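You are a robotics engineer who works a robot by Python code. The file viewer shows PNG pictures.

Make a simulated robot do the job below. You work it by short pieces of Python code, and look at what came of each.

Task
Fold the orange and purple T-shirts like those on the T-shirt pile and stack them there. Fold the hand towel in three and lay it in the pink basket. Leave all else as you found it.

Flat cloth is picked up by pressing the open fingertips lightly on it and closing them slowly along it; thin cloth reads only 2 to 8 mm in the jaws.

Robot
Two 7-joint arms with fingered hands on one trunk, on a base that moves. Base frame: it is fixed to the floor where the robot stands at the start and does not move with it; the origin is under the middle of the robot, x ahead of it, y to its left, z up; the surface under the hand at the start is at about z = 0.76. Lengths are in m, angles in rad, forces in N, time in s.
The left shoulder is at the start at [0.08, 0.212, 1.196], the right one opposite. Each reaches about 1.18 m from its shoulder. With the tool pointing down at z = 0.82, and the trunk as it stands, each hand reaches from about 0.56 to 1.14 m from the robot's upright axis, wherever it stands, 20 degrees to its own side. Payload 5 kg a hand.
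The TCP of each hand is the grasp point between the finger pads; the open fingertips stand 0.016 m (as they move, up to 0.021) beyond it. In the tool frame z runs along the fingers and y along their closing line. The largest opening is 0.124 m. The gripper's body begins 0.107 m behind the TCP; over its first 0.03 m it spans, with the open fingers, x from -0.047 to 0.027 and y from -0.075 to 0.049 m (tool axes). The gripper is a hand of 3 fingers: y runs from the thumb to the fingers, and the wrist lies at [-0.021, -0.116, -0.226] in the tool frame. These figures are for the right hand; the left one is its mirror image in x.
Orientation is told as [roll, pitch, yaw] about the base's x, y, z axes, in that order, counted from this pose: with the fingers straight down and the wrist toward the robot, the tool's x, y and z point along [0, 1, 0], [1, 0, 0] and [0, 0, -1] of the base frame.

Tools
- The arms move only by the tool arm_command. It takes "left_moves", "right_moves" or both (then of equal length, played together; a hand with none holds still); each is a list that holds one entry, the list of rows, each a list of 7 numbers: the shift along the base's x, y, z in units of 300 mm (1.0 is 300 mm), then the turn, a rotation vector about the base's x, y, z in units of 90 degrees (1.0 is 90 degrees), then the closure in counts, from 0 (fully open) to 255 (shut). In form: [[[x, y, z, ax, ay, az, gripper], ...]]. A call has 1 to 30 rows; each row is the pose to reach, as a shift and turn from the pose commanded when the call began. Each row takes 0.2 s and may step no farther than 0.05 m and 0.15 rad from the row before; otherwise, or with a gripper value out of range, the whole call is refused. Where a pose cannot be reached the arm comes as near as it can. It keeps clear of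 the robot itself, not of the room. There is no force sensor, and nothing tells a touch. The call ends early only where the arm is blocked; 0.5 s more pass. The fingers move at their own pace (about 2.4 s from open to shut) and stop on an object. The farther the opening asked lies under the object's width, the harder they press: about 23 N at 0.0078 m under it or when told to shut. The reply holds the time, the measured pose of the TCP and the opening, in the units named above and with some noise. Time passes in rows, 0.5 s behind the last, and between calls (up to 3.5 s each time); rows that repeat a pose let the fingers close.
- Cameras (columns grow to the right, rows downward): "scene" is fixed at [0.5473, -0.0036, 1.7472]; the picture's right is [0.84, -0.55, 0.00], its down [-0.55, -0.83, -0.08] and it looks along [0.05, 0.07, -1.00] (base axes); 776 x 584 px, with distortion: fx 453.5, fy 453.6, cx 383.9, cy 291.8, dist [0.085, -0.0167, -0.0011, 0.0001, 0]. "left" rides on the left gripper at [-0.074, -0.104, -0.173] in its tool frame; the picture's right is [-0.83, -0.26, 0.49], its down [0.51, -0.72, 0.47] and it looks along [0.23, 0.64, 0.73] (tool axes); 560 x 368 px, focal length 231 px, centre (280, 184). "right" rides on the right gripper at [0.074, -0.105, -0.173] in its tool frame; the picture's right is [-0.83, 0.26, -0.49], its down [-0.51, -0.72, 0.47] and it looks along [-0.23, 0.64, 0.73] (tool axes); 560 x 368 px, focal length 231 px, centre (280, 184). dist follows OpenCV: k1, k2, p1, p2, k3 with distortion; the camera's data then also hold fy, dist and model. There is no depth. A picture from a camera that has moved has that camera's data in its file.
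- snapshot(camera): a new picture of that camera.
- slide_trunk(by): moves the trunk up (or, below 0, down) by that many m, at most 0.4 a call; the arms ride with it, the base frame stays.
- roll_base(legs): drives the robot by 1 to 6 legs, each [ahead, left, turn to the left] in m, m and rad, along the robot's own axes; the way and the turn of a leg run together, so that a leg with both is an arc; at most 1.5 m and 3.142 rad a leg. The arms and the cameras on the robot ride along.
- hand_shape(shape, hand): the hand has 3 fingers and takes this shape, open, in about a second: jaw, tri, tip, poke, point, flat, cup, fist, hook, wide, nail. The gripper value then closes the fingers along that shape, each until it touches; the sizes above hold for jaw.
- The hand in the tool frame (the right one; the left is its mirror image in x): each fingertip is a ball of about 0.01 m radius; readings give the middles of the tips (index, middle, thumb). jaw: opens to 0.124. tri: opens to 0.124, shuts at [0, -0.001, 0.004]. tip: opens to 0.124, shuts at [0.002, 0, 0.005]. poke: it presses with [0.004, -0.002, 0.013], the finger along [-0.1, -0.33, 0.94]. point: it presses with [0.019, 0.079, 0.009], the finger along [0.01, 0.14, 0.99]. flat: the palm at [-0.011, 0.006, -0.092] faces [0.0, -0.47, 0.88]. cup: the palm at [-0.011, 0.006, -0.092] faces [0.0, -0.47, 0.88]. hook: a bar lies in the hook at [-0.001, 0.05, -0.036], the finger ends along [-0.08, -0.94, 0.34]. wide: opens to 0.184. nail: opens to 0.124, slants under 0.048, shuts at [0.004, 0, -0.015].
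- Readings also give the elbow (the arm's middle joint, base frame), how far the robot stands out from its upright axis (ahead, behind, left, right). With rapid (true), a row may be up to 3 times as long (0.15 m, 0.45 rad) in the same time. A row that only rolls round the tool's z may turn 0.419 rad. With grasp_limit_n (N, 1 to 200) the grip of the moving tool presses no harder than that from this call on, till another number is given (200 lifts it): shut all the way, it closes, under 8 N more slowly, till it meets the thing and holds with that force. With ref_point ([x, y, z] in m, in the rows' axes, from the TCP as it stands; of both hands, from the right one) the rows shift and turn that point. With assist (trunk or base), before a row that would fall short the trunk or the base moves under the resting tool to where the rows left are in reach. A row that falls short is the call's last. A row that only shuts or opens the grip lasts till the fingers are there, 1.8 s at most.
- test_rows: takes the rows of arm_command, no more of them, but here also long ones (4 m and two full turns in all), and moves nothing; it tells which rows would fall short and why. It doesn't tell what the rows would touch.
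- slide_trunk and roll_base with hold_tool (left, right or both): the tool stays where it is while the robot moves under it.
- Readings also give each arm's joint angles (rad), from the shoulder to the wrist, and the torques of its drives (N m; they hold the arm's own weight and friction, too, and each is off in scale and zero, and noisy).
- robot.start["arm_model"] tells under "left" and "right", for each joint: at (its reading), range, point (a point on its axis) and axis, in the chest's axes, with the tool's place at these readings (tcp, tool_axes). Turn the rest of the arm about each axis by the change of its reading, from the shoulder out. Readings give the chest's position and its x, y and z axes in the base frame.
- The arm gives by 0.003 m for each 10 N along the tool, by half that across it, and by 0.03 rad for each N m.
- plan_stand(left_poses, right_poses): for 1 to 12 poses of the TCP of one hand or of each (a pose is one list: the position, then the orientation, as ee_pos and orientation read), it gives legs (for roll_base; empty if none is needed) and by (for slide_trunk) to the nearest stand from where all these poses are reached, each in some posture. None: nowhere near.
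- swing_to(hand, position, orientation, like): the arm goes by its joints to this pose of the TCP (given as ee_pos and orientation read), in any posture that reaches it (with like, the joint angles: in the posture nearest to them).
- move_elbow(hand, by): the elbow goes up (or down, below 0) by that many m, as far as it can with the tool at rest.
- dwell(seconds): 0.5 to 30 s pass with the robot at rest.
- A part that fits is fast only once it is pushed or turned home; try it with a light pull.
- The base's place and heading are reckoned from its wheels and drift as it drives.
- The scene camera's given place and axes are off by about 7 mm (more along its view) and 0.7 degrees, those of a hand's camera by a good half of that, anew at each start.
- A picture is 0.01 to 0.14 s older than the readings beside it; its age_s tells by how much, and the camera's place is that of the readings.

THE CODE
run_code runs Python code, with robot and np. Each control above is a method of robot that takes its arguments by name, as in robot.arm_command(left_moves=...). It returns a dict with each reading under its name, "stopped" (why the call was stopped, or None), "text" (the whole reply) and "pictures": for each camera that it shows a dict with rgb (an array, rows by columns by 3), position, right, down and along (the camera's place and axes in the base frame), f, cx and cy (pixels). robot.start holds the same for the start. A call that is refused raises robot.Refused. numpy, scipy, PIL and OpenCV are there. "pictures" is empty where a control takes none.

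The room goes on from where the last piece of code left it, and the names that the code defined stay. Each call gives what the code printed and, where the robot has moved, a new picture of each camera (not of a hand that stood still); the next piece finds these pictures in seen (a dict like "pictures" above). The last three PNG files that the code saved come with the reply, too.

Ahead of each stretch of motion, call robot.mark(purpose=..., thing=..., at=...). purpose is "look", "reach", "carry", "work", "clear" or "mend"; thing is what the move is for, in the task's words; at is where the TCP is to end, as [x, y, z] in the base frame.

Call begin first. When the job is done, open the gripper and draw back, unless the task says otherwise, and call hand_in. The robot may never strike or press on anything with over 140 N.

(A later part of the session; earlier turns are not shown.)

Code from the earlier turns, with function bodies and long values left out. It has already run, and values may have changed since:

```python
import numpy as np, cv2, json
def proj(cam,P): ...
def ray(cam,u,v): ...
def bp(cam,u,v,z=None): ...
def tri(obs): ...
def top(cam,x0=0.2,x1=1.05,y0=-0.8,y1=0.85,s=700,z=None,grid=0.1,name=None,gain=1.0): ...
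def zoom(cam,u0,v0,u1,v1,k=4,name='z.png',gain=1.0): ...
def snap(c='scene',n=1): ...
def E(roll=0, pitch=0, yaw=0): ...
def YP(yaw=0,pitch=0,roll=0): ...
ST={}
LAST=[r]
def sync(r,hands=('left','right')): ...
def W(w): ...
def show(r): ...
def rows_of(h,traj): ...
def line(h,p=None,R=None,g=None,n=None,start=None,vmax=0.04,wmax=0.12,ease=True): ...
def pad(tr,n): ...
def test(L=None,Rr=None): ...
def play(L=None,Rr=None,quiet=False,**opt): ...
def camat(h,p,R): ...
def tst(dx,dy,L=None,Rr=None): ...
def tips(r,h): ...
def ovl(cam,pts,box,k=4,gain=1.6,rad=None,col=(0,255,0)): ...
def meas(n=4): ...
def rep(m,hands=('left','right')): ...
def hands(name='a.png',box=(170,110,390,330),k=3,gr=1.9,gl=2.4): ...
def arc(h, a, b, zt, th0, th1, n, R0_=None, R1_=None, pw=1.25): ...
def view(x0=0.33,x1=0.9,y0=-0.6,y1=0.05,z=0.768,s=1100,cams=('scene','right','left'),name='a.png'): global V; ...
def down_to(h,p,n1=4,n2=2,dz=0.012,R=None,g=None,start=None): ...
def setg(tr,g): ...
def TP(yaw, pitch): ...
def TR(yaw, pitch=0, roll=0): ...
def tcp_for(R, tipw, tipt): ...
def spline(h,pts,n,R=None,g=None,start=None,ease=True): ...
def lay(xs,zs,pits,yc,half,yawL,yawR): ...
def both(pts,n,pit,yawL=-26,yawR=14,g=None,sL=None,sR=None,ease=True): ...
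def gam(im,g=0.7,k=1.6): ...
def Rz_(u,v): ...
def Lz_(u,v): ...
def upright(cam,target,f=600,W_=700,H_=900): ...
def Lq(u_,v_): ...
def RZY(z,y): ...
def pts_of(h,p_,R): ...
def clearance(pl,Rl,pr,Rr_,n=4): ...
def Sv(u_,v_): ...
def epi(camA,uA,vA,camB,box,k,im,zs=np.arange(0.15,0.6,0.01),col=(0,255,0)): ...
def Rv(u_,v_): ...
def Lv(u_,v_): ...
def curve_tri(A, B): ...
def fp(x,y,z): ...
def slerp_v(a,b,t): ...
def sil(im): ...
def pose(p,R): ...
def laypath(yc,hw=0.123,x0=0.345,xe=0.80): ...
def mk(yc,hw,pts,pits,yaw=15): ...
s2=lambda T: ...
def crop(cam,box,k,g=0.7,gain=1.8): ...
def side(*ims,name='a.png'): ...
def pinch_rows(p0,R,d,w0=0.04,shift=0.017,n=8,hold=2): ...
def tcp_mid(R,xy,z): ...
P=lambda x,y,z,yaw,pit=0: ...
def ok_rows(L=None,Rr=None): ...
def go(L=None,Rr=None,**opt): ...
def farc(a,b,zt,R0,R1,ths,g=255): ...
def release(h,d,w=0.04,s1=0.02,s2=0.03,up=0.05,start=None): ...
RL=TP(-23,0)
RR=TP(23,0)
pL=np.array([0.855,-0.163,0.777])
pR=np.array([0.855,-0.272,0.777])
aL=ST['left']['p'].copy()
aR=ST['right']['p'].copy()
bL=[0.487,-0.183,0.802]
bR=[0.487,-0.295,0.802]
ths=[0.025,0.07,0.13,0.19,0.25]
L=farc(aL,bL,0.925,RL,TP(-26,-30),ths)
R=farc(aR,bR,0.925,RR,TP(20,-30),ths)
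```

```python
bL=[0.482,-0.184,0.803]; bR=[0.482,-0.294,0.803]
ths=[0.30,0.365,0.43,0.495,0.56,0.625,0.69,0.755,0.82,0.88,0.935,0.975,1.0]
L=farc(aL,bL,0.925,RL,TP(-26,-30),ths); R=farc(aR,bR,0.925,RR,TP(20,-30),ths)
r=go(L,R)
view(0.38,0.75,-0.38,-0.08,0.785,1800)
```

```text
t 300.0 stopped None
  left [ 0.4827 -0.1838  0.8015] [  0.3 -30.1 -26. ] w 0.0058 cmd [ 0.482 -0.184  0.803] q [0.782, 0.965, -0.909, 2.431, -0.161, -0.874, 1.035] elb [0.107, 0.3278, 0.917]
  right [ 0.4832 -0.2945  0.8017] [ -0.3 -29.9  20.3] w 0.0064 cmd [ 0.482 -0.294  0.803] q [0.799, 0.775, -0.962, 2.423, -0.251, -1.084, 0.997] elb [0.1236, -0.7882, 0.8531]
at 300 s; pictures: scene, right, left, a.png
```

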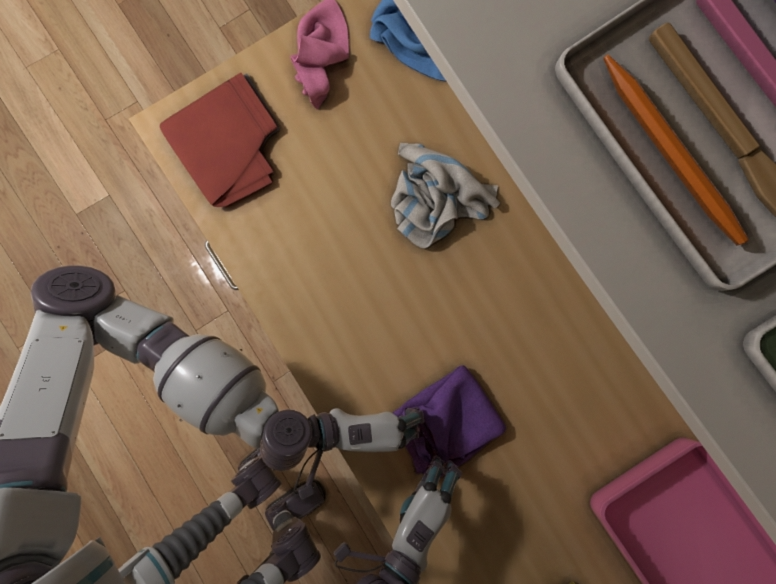

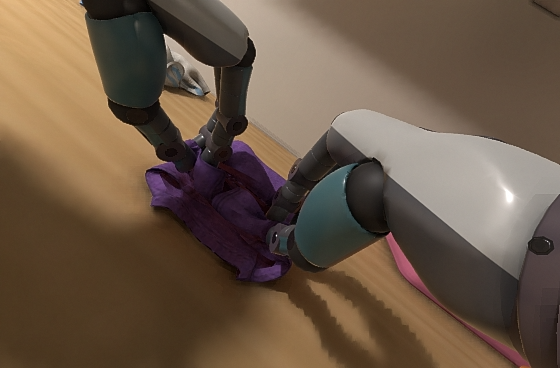

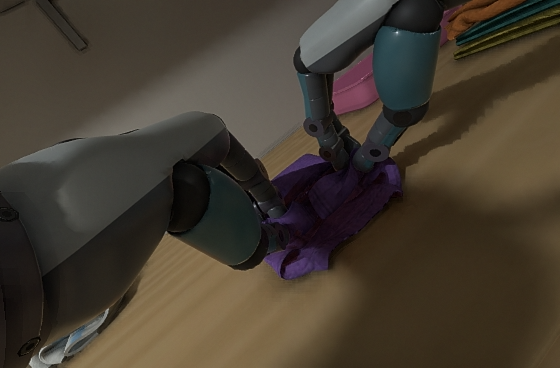

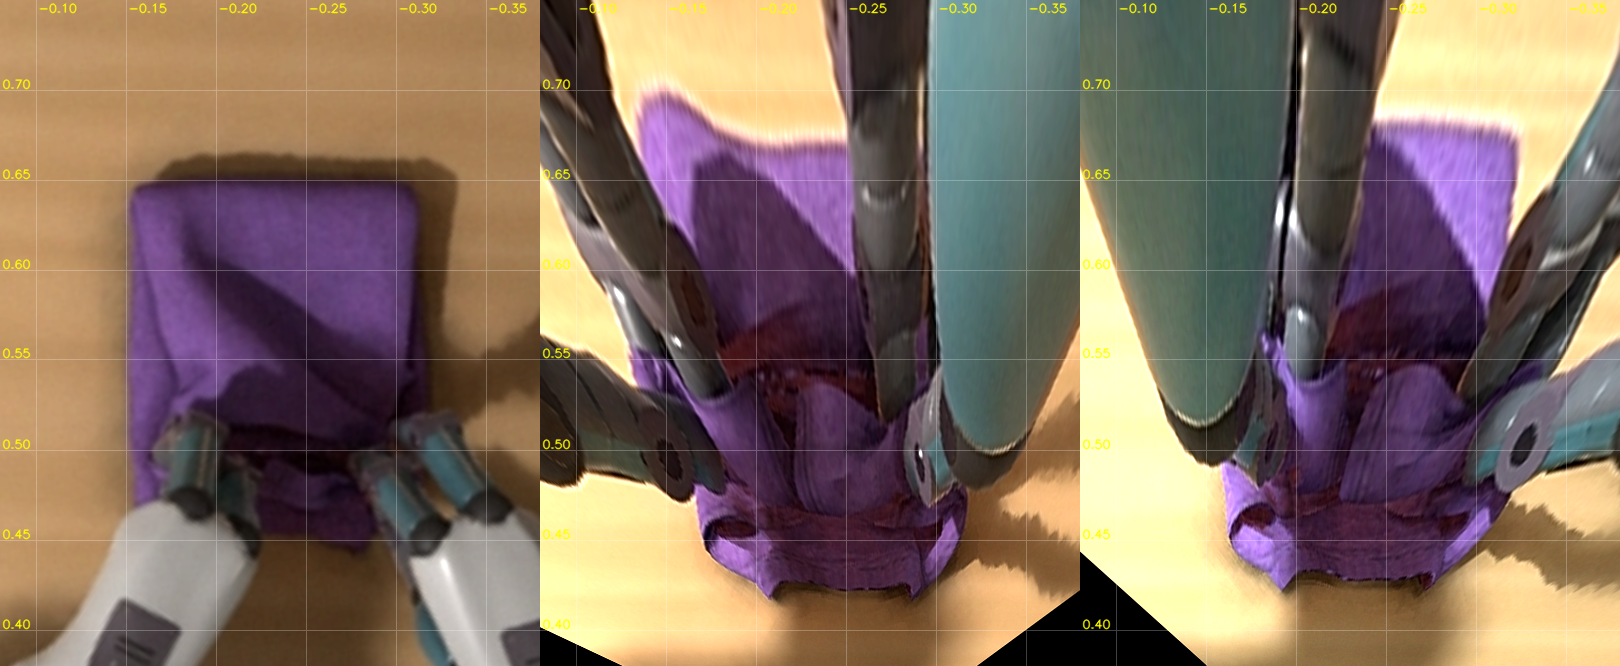

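```python
robot.mark(purpose='clear',thing='purple T-shirt',at=[0.44,-0.239,0.86])
def rel2(h):
    p,Rk=ST[h]['p'].copy(),ST[h]['R']; g=W(0.032)
    T=[(p+np.array([-0.012,0,0.003])*a,Rk,255+(g-255)*a) for a in (0.33,0.67,1)]
    T+=[(p+np.array(d),Rk,g) for d in [(-0.024,0,0.003),(-0.04,0,0.003),(-0.053,0,0.008),(-0.058,0,0.03),(-0.05,0,0.065)]]
    return T
r=go(rel2('left'),rel2('right'))
view(0.38,0.75,-0.38,-0.08,0.785,1800)
```

```text
left hand would fall short: row 6, 7, 8 (row 6: joint 4 at its end (1 is at the shoulder); short by 0.011 m and 0.0 rad; the last pose is in reach with the trunk moved by 0.1 m; with assist the robot looks for a place from which the rows are in reach)
right hand would fall short: row 6, 7, 8 (row 6: joint 4 at its end (1 is at the shoulder); short by 0.005 m and 0.0 rad; the last pose is in reach with the trunk moved by 0.05 m; with assist the robot looks for a place from which the rows are in reach)
left fingertips at the last pose, as now bent (base frame): [[0.44, -0.197, 0.869], [0.447, -0.175, 0.869], [0.428, -0.182, 0.864]]
right fingertips at the last pose, as now bent (base frame): [[0.441, -0.283, 0.868], [0.449, -0.305, 0.869], [0.427, -0.295, 0.861]]
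Traceback (most recent call last):
  File "code122", line 7, in <module>
    r=go(rel2('left'),rel2('right'))
  File "code107", line 13, in go
    if not ok_rows(L,Rr): raise RuntimeError('not in reach; nothing moved')
                          ^^^^^^^^^^^^^^^^^^^^^^^^^^^^^^^^^^^^^^^^^^^^^^^^^
RuntimeError: not in reach; nothing moved
at 300 s; pictures: scene
```

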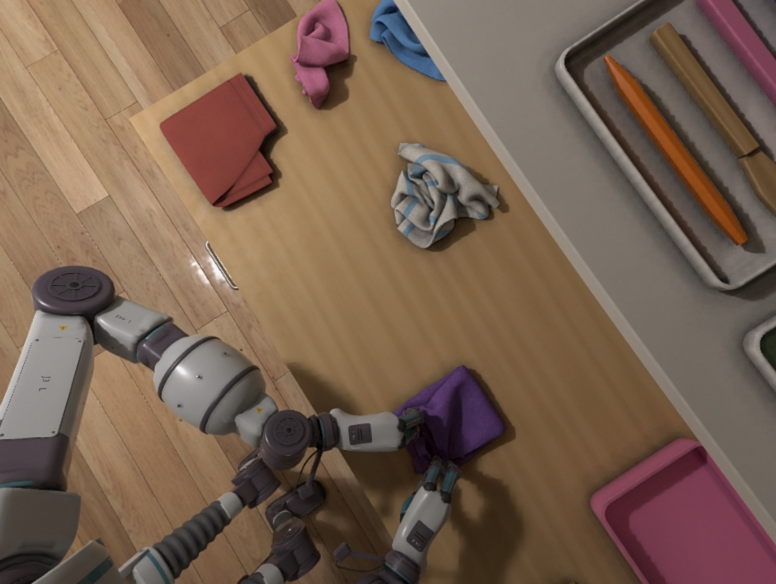

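```python
def rel2(h,yaw):
    p=ST[h]['p'].copy(); g=W(0.032)
    T=[(p+np.array([-0.012,0,0.003])*a,TP(yaw,-30+4*a),255+(g-255)*a) for a in (0.33,0.67,1)]
    T+=[(p+np.array(d),TP(yaw,pt),g) for d,pt in [((-0.024,0,0.003),-22),((-0.038,0,0.004),-18),((-0.050,0,0.009),-14),((-0.052,0,0.03),-11),((-0.035,0,0.06),-9)]]
    return T
r=go(rel2('left',-26),rel2('right',20))
view(0.38,0.75,-0.38,-0.08,0.785,1800)
```

```text
left hand would fall short: row 6, 7, 8 (row 6: joint 4 at its end (1 is at the shoulder); short by 0.013 m and 0.07 rad; the last pose is in reach with the trunk moved by 0.05 m; with assist the robot looks for a place from which the rows are in reach)
right hand would fall short: row 7, 8 (row 7: joint 4 at its end (1 is at the shoulder); short by 0.021 m and 0.052 rad; the last pose is in reach with the trunk moved by 0.05 m; with assist the robot looks for a place from which the rows are in reach)
left fingertips at the last pose, as now bent (base frame): [[0.455, -0.197, 0.859], [0.462, -0.175, 0.861], [0.442, -0.182, 0.861]]
right fingertips at the last pose, as now bent (base frame): [[0.456, -0.283, 0.858], [0.464, -0.305, 0.859], [0.44, -0.296, 0.858]]
Traceback (most recent call last):
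  File "code123", line 6, in <module>
    r=go(rel2('left',-26),rel2('right',20))
  File "code107", line 13, in go
    if not ok_rows(L,Rr): raise RuntimeError('not in reach; nothing moved')
                          ^^^^^^^^^^^^^^^^^^^^^^^^^^^^^^^^^^^^^^^^^^^^^^^^^
RuntimeError: not in reach; nothing moved
at 300 s; pictures: scene
```

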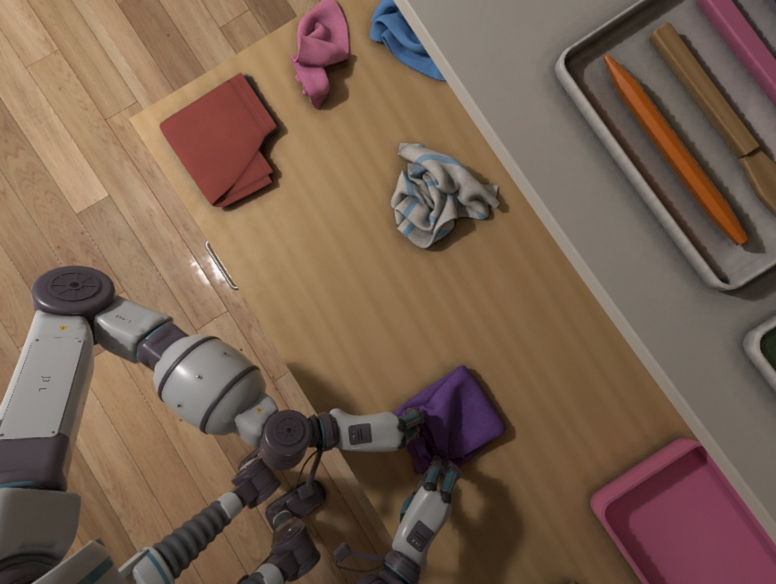

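```python
def rel2(h,yaw):
    p=ST[h]['p'].copy(); g=W(0.03)
    T=[(p+np.array([-0.012,0,0.002])*a,TP(yaw,-30),255+(g-255)*a) for a in (0.33,0.67,1)]
    T+=[(p+np.array(d),TP(yaw,pt),g) for d,pt in [((-0.026,0,0.002),-30),((-0.04,0,0.003),-30),((-0.036,0,0.02),-30),((-0.02,0,0.045),-29),((0.005,0,0.068),-26)]]
    return T
r=go(rel2('left',-26),rel2('right',20))
view(0.38,0.75,-0.38,-0.08,0.785,1800)
```

```text
left hand would fall short: row 6, 7, 8 (row 6: joint 4 at its end (1 is at the shoulder); short by 0.01 m and 0.0 rad; the last pose is in reach with the trunk moved by 0.05 m; with assist the robot looks for a place from which the rows are in reach)
right hand would fall short: row 7 (row 7: joint 4 at its end (1 is at the shoulder); short by 0.029 m and 0.017 rad; another posture of the arm reaches the last pose; with assist the robot looks for a place from which the rows are in reach)
left fingertips at the last pose, as now bent (base frame): [[0.495, -0.197, 0.871], [0.502, -0.175, 0.872], [0.483, -0.182, 0.867]]
right fingertips at the last pose, as now bent (base frame): [[0.496, -0.283, 0.87], [0.504, -0.305, 0.871], [0.482, -0.295, 0.864]]
Traceback (most recent call last):
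  File "code124", line 6, in <module>
    r=go(rel2('left',-26),rel2('right',20))
  File "code107", line 13, in go
    if not ok_rows(L,Rr): raise RuntimeError('not in reach; nothing moved')
                          ^^^^^^^^^^^^^^^^^^^^^^^^^^^^^^^^^^^^^^^^^^^^^^^^^
RuntimeError: not in reach; nothing moved
at 300 s; pictures: scene
```

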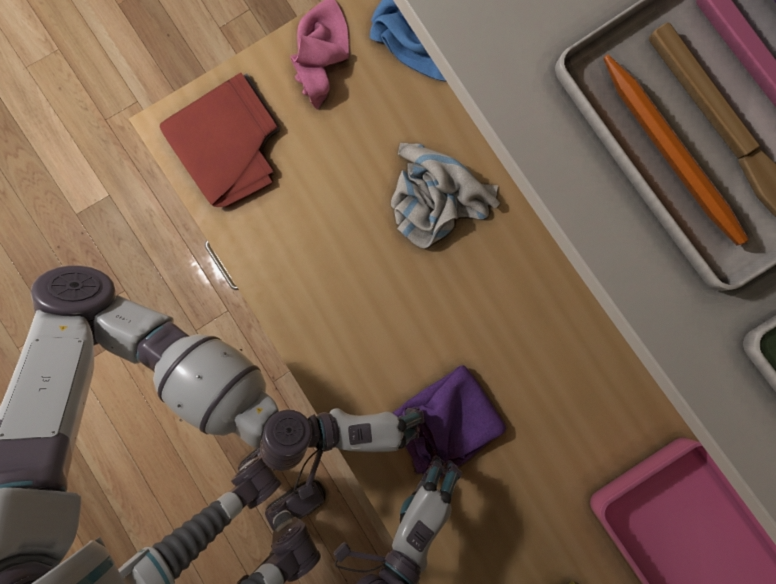

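```python
r=go(rel2('left',-26)[:5],rel2('right',20)[:5],quiet=True)
gl=ST['left']['g']
r=robot.slide_trunk(by=0.07); sync(r); LAST[0]=r; ST['left']['g']=gl; ST['right']['g']=gl
show(r)
view(0.38,0.75,-0.38,-0.08,0.785,1800)
```

```text
t 303.1 stopped None
  left [ 0.4423 -0.184   0.875 ] [  0.  -29.9 -26.1] w 0.0297 cmd [ 0.4423 -0.184   0.875 ] q [0.307, 0.733, -0.51, 2.47, 0.009, -0.848, 0.595] elb [-0.017, 0.2548, 0.9038]
  right [ 0.4428 -0.2948  0.874 ] [  0.  -29.7  20.1] w 0.0304 cmd [ 0.4428 -0.2948  0.874 ] q [0.298, 0.483, -0.565, 2.459, -0.161, -1.0, 0.511] elb [-0.0311, -0.6804, 0.8352]
at 303 s; pictures: scene, right, left, a.png
```

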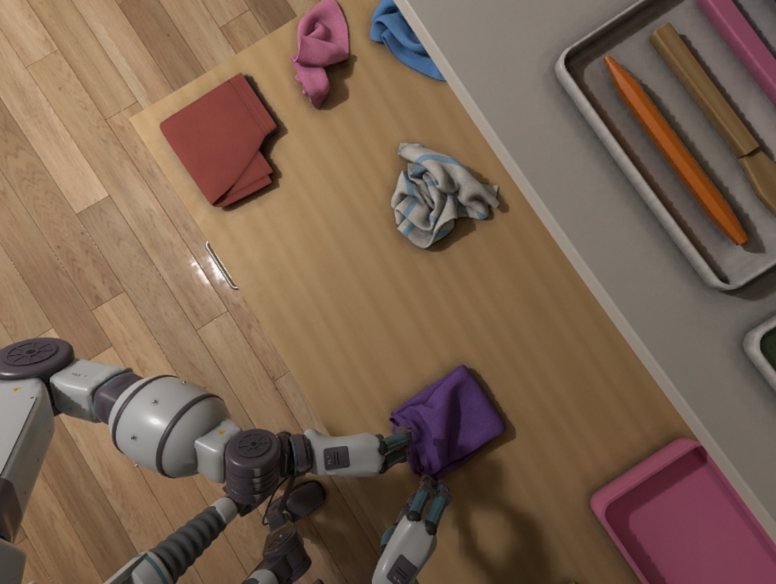

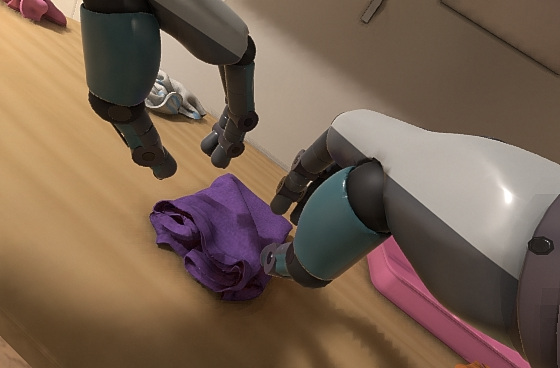

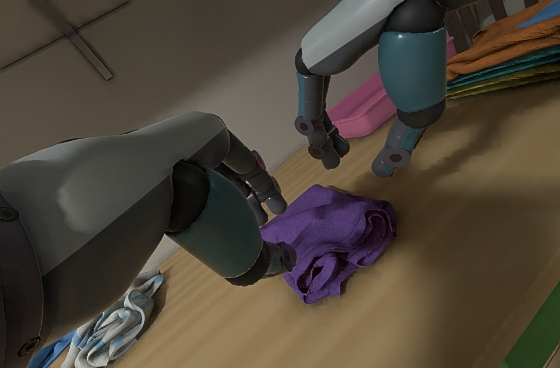

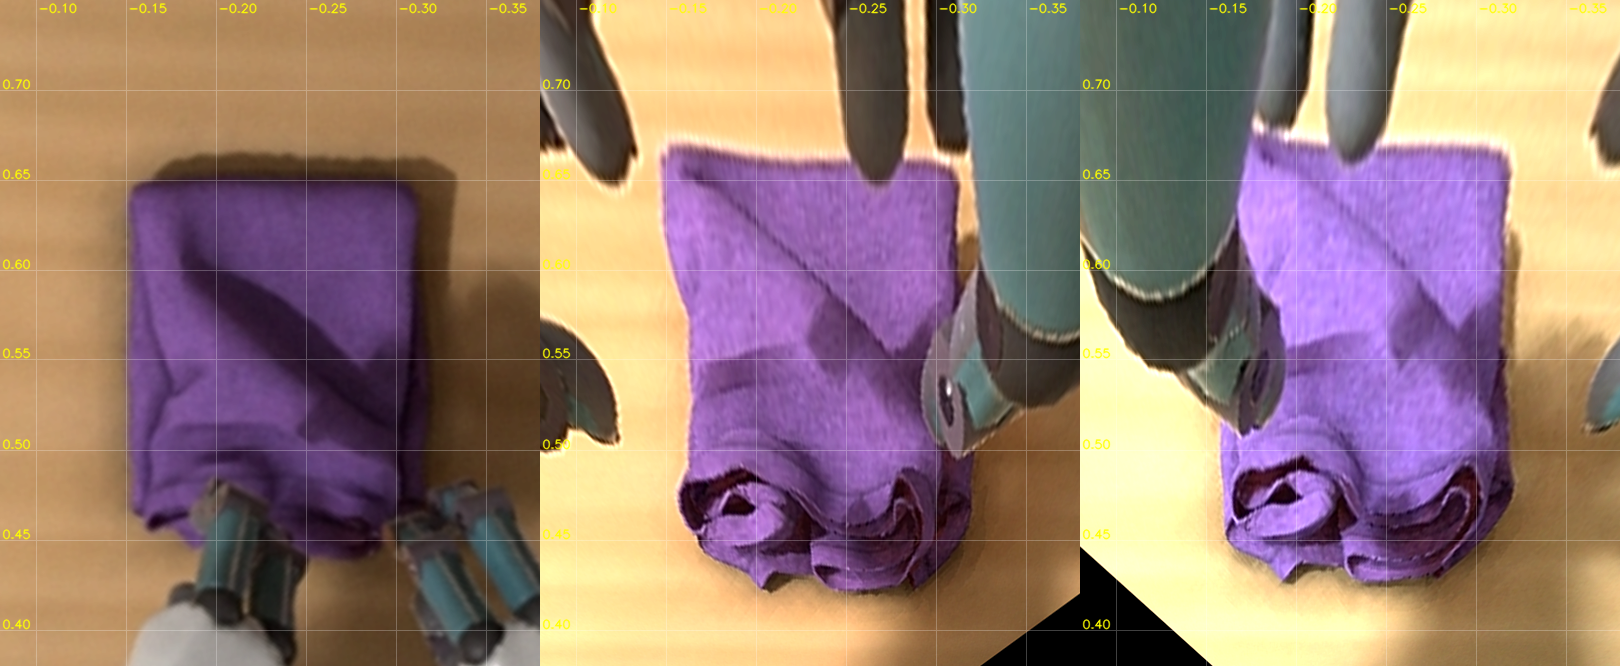

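```python
sc,cl,cr=seen['scene'],seen['left'],seen['right']
side(crop(cr,(135,160,295,320),5,gain=2.0),crop(cl,(250,160,410,320),5,gain=2.5))
crop(cl,(430,0,560,120),7,gain=2.5).save('b.png')
```

```text
at 303 s; pictures: a.png, b.png
```

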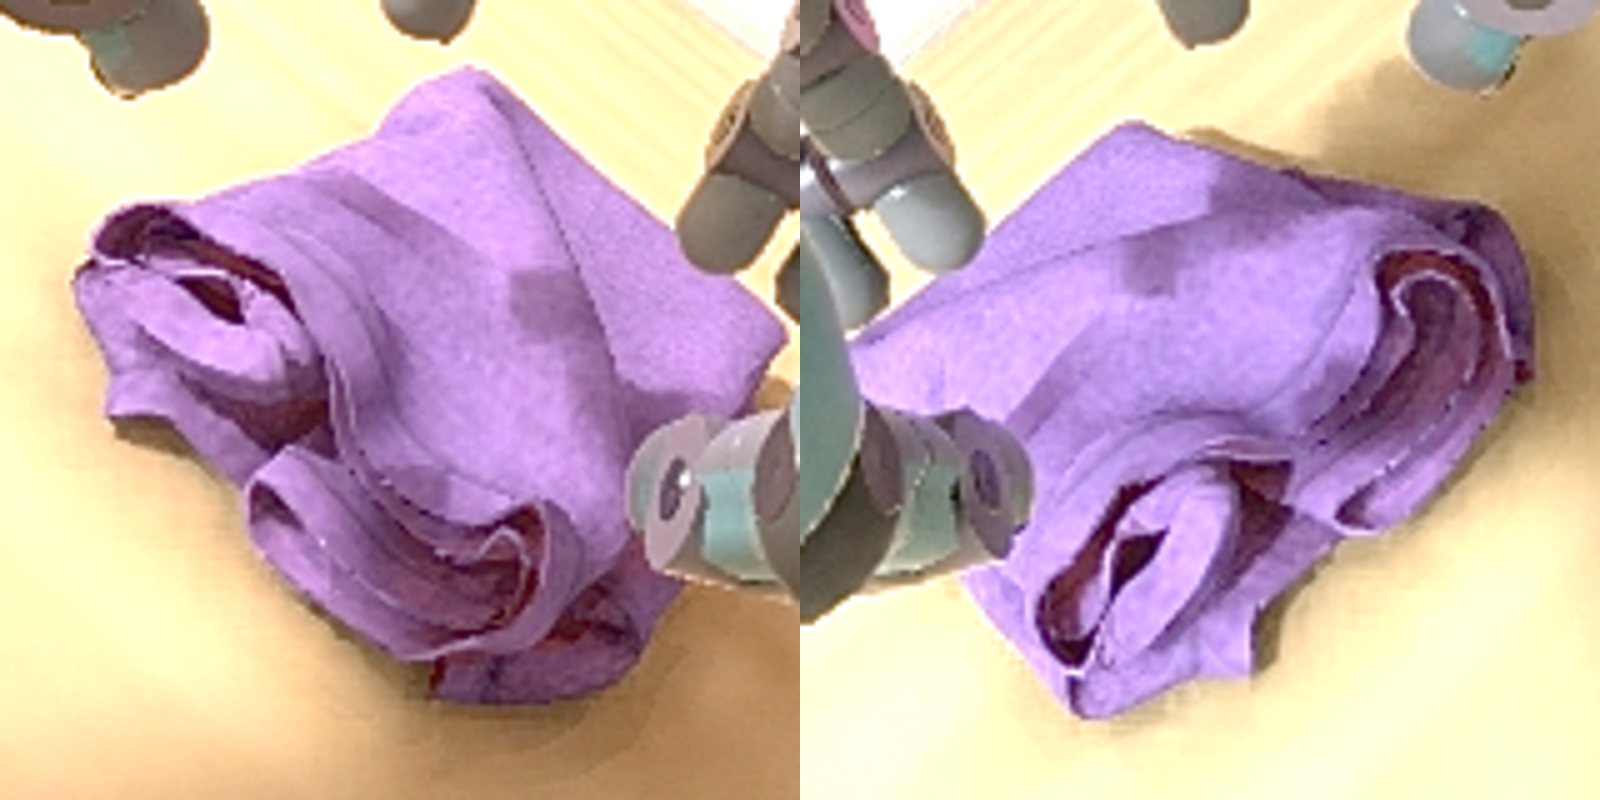

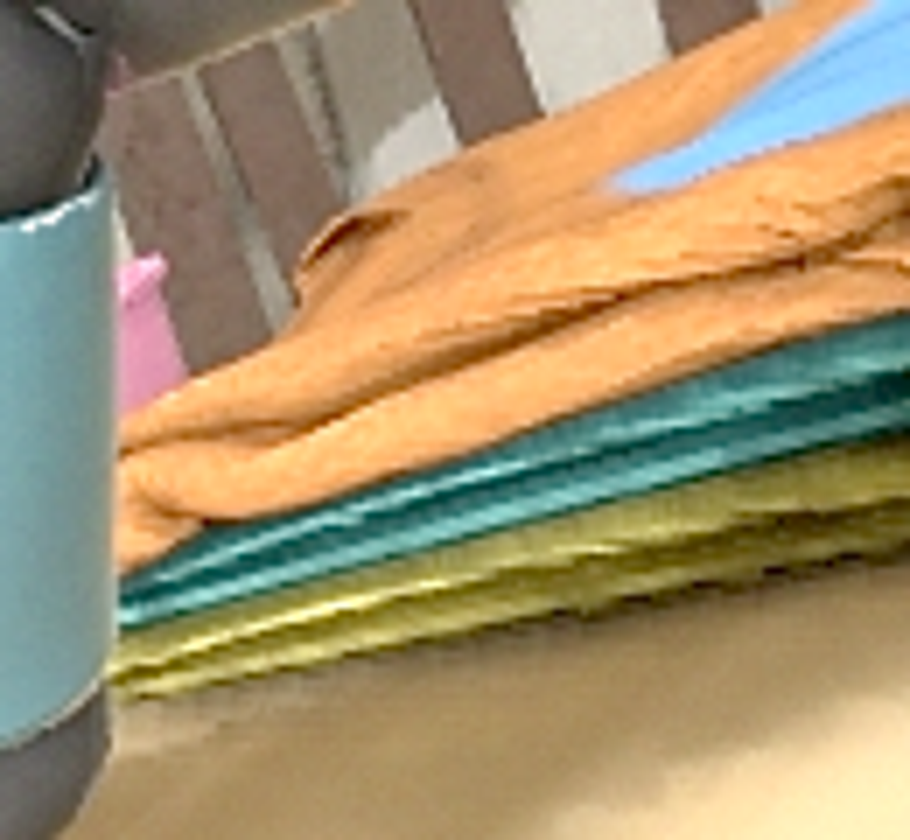

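```python
robot.mark(purpose='reach',thing='purple T-shirt fold',at=[0.627,-0.231,0.777])
RL=TP(-23,0); RR=TP(23,0)
pL=np.array([0.644,-0.177,0.777]); pR=np.array([0.644,-0.286,0.777])
L=spline('left',[[0.55,-0.18,0.872],[0.63,-0.177,0.845],pL+[0,0,0.03]],10,R=RL,g=W(0.04))
R=spline('right',[[0.55,-0.29,0.872],[0.63,-0.286,0.845],pR+[0,0,0.03]],10,R=RR,g=W(0.04))
for T,p,Rk in ((L,pL,RL),(R,pR,RR)):
    T+=[(p+[0,0,0.016],Rk,W(0.04)),(p+[0,0,0.006],Rk,W(0.04)),(p,Rk,W(0.04))]
L+=pinch_rows(pL,RL,[-1,0.05],hold=2); R+=pinch_rows(pR,RR,[-1,-0.05],hold=2)
r=go(L,R)
robot.mark(purpose='carry',thing='purple T-shirt',at=[0.41,-0.716,0.85])
aL=ST['left']['p'].copy(); aR=ST['right']['p'].copy()
L=spline('left',[aL+[-0.005,0,0.03],aL+[-0.025,0,0.08]],5,R=TP(-23,-5))
R=spline('right',[aR+[-0.005,0,0.03],aR+[-0.025,0,0.08]],5,R=TP(23,-5))
r=go(L,R)
side(crop(snap('left'),(200,90,460,330),3,gain=2.5),crop(snap('right'),(100,90,360,330),3))
```

```text
t 308.3 stopped None
  left [ 0.6263 -0.1779  0.7821] [ -0.1  -0.3 -22.7] w 0.0005 cmd [ 0.627  -0.1762  0.777 ] q [0.887, 0.545, -0.688, 1.883, 0.49, -1.255, 0.394] elb [0.2041, 0.1753, 0.9066]
  right [ 0.628  -0.286   0.7831] [ 0.1 -0.5 23. ] w 0.0003 cmd [ 0.627  -0.2868  0.777 ] q [0.838, 0.339, -0.611, 1.852, 0.353, -1.347, 0.3] elb [0.203, -0.6138, 0.8652]
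t 309.9 stopped None
  left [ 0.6017 -0.1767  0.8585] [  0.   -5.1 -23.1] w 0.0005 cmd [ 0.602  -0.1762  0.857 ] q [0.887, 0.599, -0.646, 2.07, 0.494, -1.318, 0.452] elb [0.1993, 0.1993, 0.9171]
  right [ 0.6017 -0.2847  0.8582] [ 0.1 -5.3 22.9] w 0.0003 cmd [ 0.602  -0.2868  0.857 ] q [0.833, 0.36, -0.578, 2.04, 0.34, -1.433, 0.346] elb [0.1971, -0.6244, 0.8634]
at 310 s; pictures: scene, right, left, a.png
```

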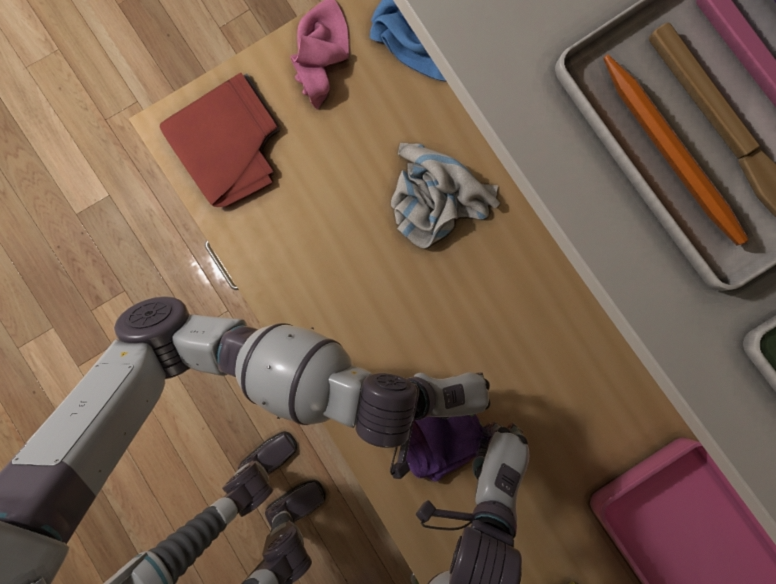

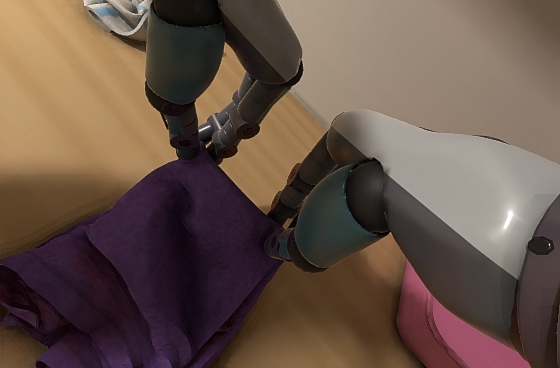

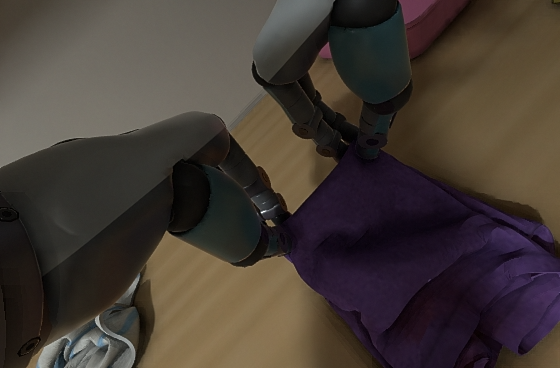

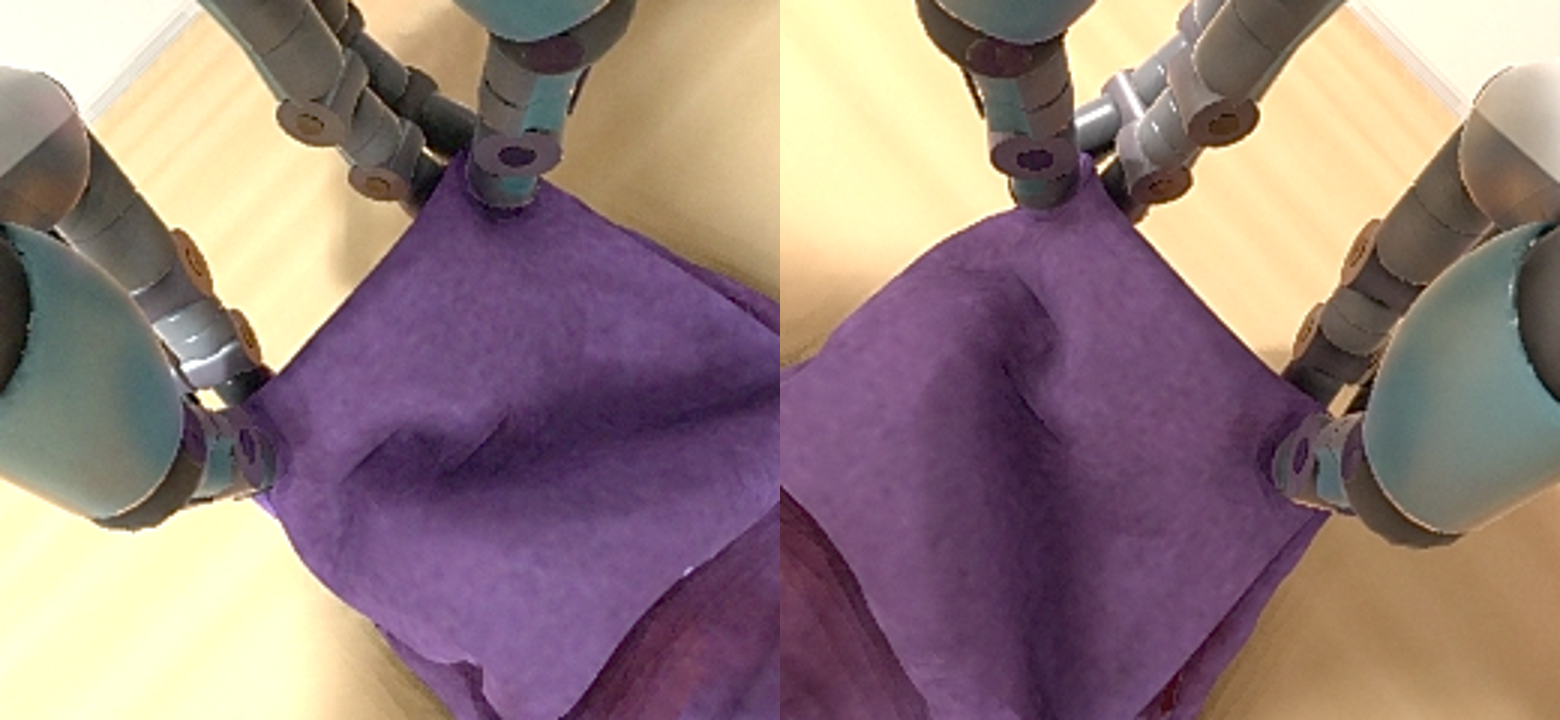

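```python
hf=0.056
def both2(pts,n,pit,yl=-28,yr=18,g=255,hw=0.056):
    L=spline('left',[[x,y+hw,z] for x,y,z in pts],n,R=TP(yl,pit),g=g)
    R=spline('right',[[x,y-hw,z] for x,y,z in pts],n,R=TP(yr,pit),g=g)
    return L,R
L,R=both2([(0.575,-0.232,0.93),(0.56,-0.245,1.0),(0.565,-0.31,1.055),(0.59,-0.45,1.07)],15,-15)
print(ok_rows(L,R))
Lk=[P(0.635,-0.66,1.06,-28,-18),P(0.54,-0.66,0.97,-28,-22),P(0.412,-0.66,0.853,-28,-30),P(0.37,-0.66,0.86,-28,-30)]
Rk=[P(0.635,-0.772,1.06,18,-18),P(0.54,-0.772,0.97,18,-22),P(0.412,-0.772,0.853,18,-30),P(0.37,-0.772,0.86,18,-30)]
tst(0,0,[l[:2] for l in L[::4]]+Lk,[l[:2] for l in R[::4]]+Rk)
r=go(L,R)
side(crop(snap('left'),(200,60,560,368),2,gain=2.5),crop(snap('right'),(0,60,360,368),2))
```

```text
True
    ['every row is in reach']
t 313.4 stopped None
  left [ 0.5878 -0.3954  1.0712] [  0.  -15.  -27.8] w 0.0005 cmd [ 0.59  -0.394  1.07 ] q [1.258, 0.223, -0.812, 2.11, 0.387, -1.639, 0.62] elb [0.36, 0.0254, 0.97]
  right [ 0.5891 -0.5046  1.0705] [  0.1 -15.2  17.8] w 0.0003 cmd [ 0.59  -0.506  1.07 ] q [0.859, 0.6, -0.068, 2.276, 0.728, -1.587, 0.244] elb [0.1901, -0.7429, 0.9246]
at 314 s; pictures: scene, right, left, a.png
```

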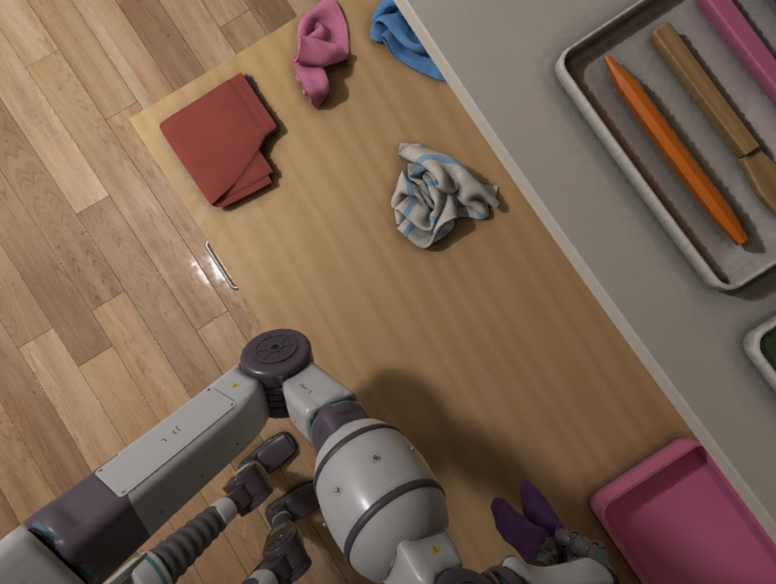

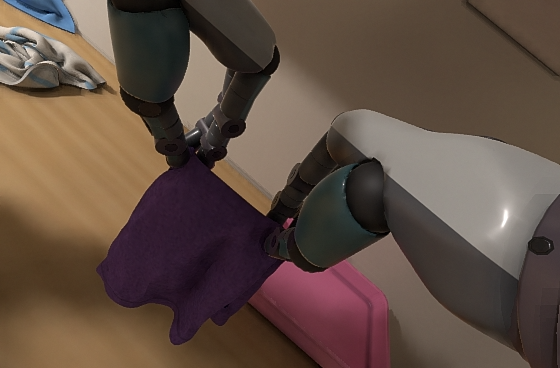

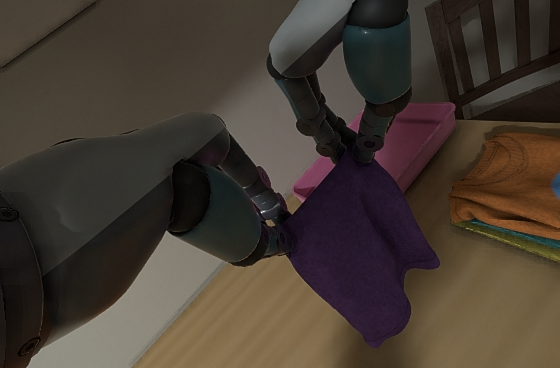

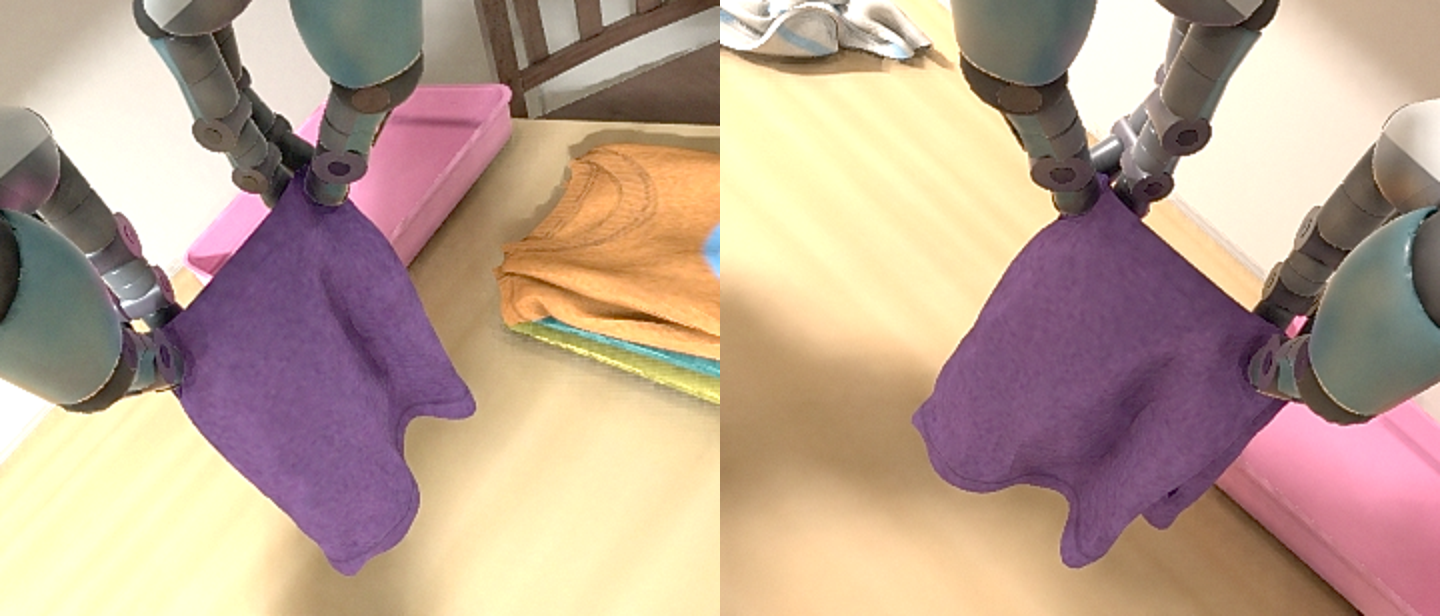

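```python
sc,cl,cr=seen['scene'],seen['left'],seen['right']
print(tri([(cl,375,347),(cr,96.5,270)]),tri([(cl,437,266),(cr,177,343)]),tri([(cl,404,268),(cr,153,303)]))
print(tri([(sc,497,499),(cr,96.5,270)]),[np.round(bp(sc,u,v,0.87),3) for u,v in [(524,479),(497,499)]], np.round(bp(cr,220,323,0.87),3))
print('pile base',[np.round(bp(cl,u,v,0.762),3) for u,v in [(455,224),(559,263)]])
for z in (0.81,0.82,0.83): print(z,[np.round(bp(cl,u,v,z)[:2],3) for u,v in [(449,195),(454,182),(485,143),(500,132),(559,136),(559,222)]])
side(crop(sc,(470,460,620,584),6,gain=2.2),crop(cl,(430,110,560,280),5,gain=2.2))
```

```text
(array([ 0.53705905, -0.37795813,  0.88407626]), [0.0016, 0.0016]) (array([ 0.53989984, -0.50528073,  0.87185238]), [0.0, 0.0]) (array([ 0.52614425, -0.45773932,  0.95985613]), [0.0053, 0.0053])
(array([ 0.54699737, -0.37431549,  0.8654943 ]), [0.0056, 0.0056]) [array([ 0.614, -0.373,  0.87 ]), array([ 0.552, -0.375,  0.87 ])] [ 0.59  -0.536  0.87 ]
pile base [array([ 0.593, -0.629,  0.762]), array([ 0.465, -0.629,  0.762])]
0.81 [array([ 0.609, -0.655]), array([ 0.615, -0.685]), array([ 0.614, -0.79 ]), array([ 0.604, -0.822]), array([ 0.529, -0.822]), array([ 0.479, -0.661])]
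0.82 [array([ 0.604, -0.648]), array([ 0.611, -0.678]), array([ 0.609, -0.78 ]), array([ 0.6  , -0.811]), array([ 0.526, -0.811]), array([ 0.477, -0.654])]
0.83 [array([ 0.6  , -0.642]), array([ 0.606, -0.67 ]), array([ 0.604, -0.77 ]), array([ 0.595, -0.801]), array([ 0.524, -0.801]), array([ 0.476, -0.648])]
at 314 s; pictures: a.png
```

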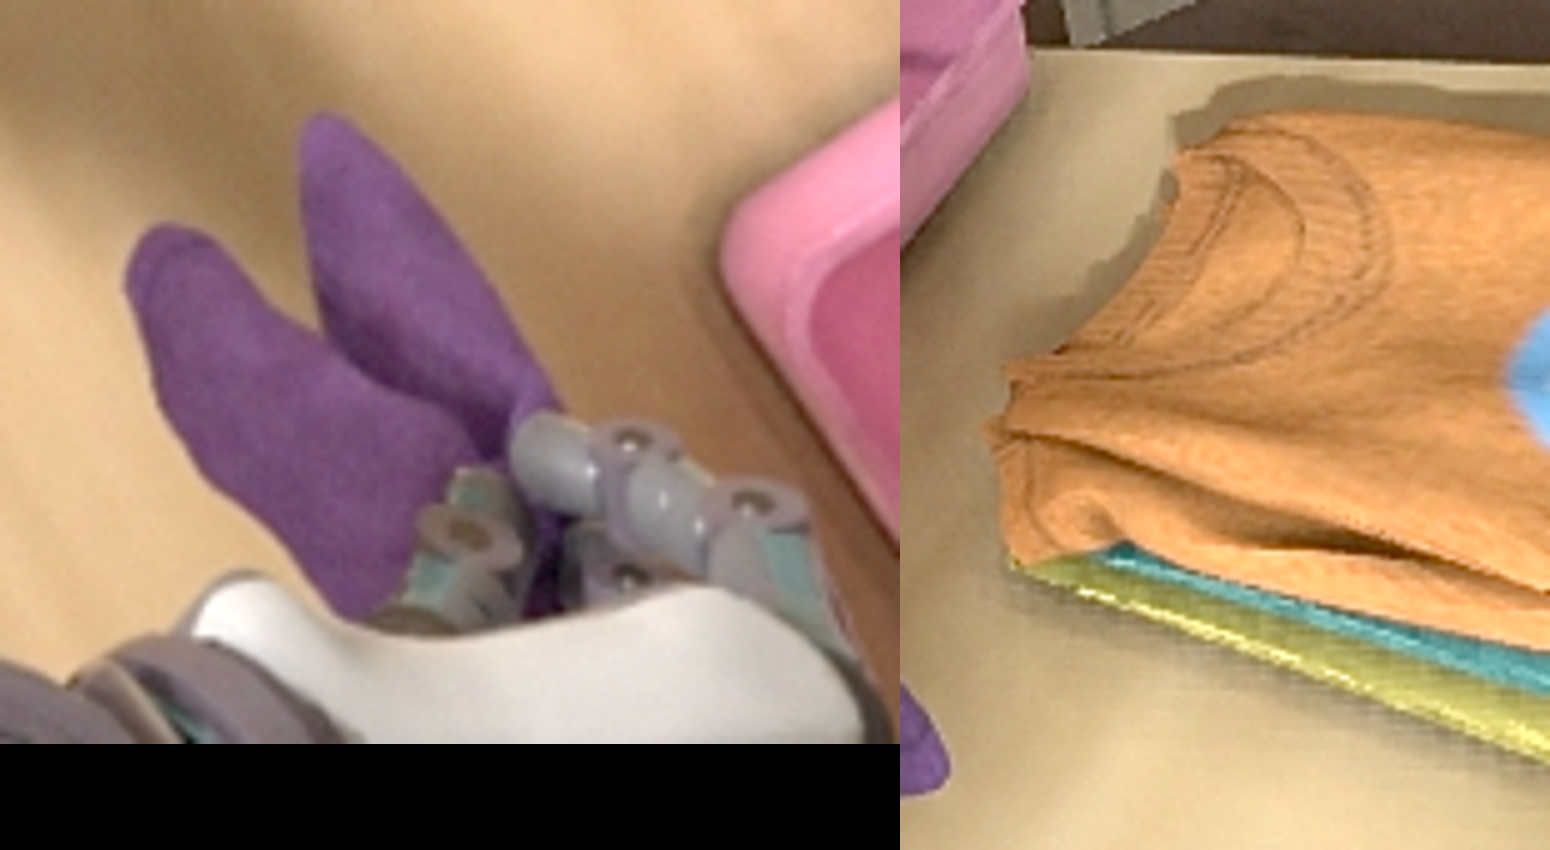

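```python
yp=-0.721
L,R=both2([(0.625,-0.60,1.072),(0.648,-0.70,1.058),(0.648,yp,1.04)],10,-18)
r=go(L,R)
sc,cl,cr=[snap(c) for c in ('scene','left','right')]
side(crop(cl,(200,100,560,368),2,gain=2.5),crop(cr,(0,100,360,368),2))
```

```text
t 316.6 stopped None
  left [ 0.6481 -0.6649  1.0399] [  0.3 -18.1 -28. ] w 0.0005 cmd [ 0.648 -0.665  1.04 ] q [1.67, -0.094, -1.332, 1.506, 0.394, -1.299, 1.054] elb [0.4428, -0.1316, 1.1272]
  right [ 0.6472 -0.7746  1.0389] [  0.  -18.1  17.9] w 0.0003 cmd [ 0.648 -0.777  1.04 ] q [0.737, 0.757, 0.286, 1.824, 1.073, -1.34, -0.279] elb [0.1278, -0.813, 0.9563]
at 317 s; pictures: scene, right, left, a.png
```

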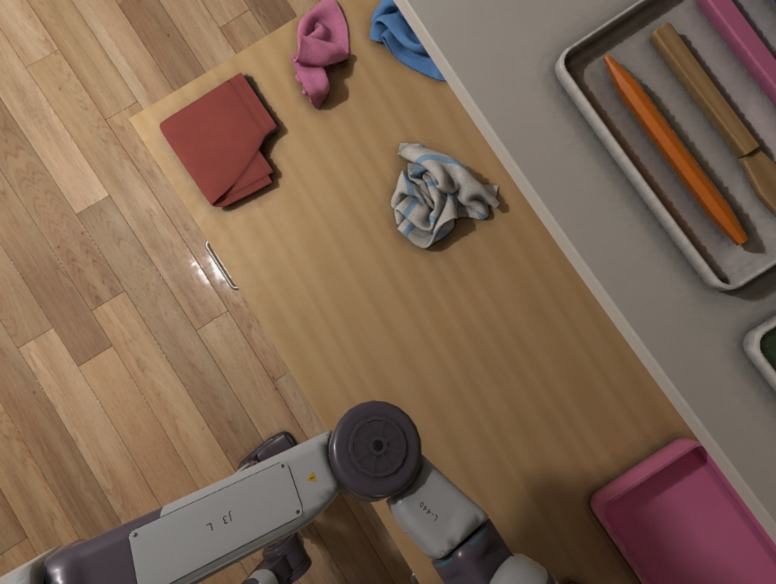

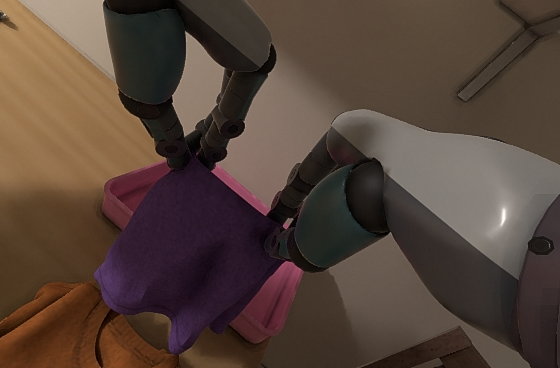

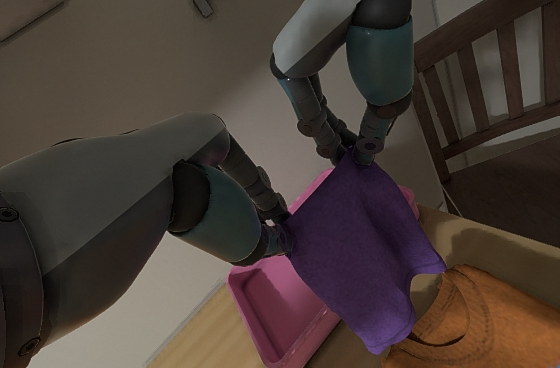

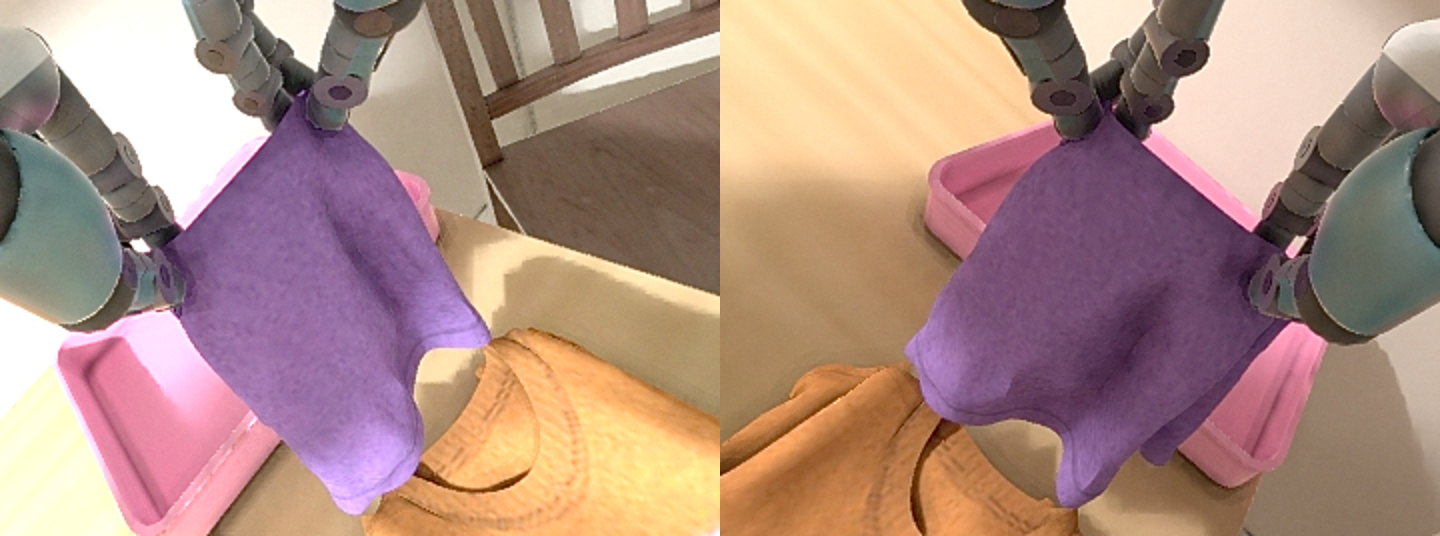

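```python
print('hem',tri([(cl,376,355),(cr,94,274)]),tri([(cl,444,270),(cr,176,353)]))
print('collar L',tri([(cl,412,337),(cr,110,309)]))
print('collar low',tri([(cl,441,346),(cr,96,340)]))
for z in (0.81,0.82,0.83): print(z,'cl',[np.round(bp(cl,u,v,z)[:2],3) for u,v in [(381,360),(443,275),(462,265),(559,318),(430,307),(467,330)]],'cr',[np.round(bp(cr,u,v,z)[:2],3) for u,v in [(50,283),(92,282),(0,318),(178,356),(135,330),(97,350)]])
```

```text
hem (array([ 0.60206255, -0.64610109,  0.84768782]), [0.0017, 0.0017]) (array([ 0.60034266, -0.77898888,  0.84140307]), [0.0008, 0.0008])
collar L (array([ 0.5889811 , -0.68898442,  0.83984911]), [0.0, 0.0])
collar low (array([ 0.56632733, -0.70284853,  0.82857989]), [0.0007, 0.0007])
0.81 cl [array([ 0.611, -0.645]), array([ 0.61 , -0.783]), array([ 0.6  , -0.809]), array([ 0.51 , -0.801]), array([ 0.602, -0.736]), array([ 0.561, -0.738])] cr [array([ 0.579, -0.613]), array([ 0.607, -0.642]), array([ 0.535, -0.618]), array([ 0.61 , -0.786]), array([ 0.6  , -0.724]), array([ 0.565, -0.709])]
0.82 cl [array([ 0.607, -0.645]), array([ 0.607, -0.78 ]), array([ 0.596, -0.804]), array([ 0.509, -0.797]), array([ 0.598, -0.734]), array([ 0.559, -0.736])] cr [array([ 0.576, -0.617]), array([ 0.603, -0.645]), array([ 0.533, -0.622]), array([ 0.606, -0.785]), array([ 0.597, -0.725]), array([ 0.563, -0.71 ])]
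0.83 cl [array([ 0.604, -0.645]), array([ 0.603, -0.776]), array([ 0.593, -0.8  ]), array([ 0.508, -0.793]), array([ 0.595, -0.732]), array([ 0.557, -0.734])] cr [array([ 0.574, -0.621]), array([ 0.6  , -0.648]), array([ 0.532, -0.625]), array([ 0.603, -0.784]), array([ 0.594, -0.725]), array([ 0.56 , -0.712])]
at 317 s; pictures: none, as the robot has not moved
```

```python
L,R=both2([(0.625,yp,1.026),(0.578,yp,1.014),(0.52,yp,0.988),(0.465,yp,0.942),(0.428,yp,0.892)],12,-28)
r=go(L,R)
sc,cl,cr=[snap(c) for c in ('scene','left','right')]
side(crop(cl,(200,100,560,368),2,gain=2.5),crop(cr,(0,100,360,368),2))
```

```text
t 320.6 stopped None
  left [ 0.4276 -0.6672  0.8936] [  0.1 -28.  -27.8] w 0.0005 cmd [ 0.428 -0.665  0.892] q [1.33, -0.08, -1.614, 1.855, -0.18, -1.506, 1.332] elb [0.3668, -0.127, 0.9783]
  right [ 0.4277 -0.7764  0.8932] [ -0.3 -28.5  18.2] w 0.0003 cmd [ 0.428 -0.777  0.892] q [0.108, 0.38, 0.782, 2.119, 1.302, -1.176, -0.705] elb [-0.1234, -0.6728, 0.8488]
at 321 s; pictures: scene, right, left, a.png
```

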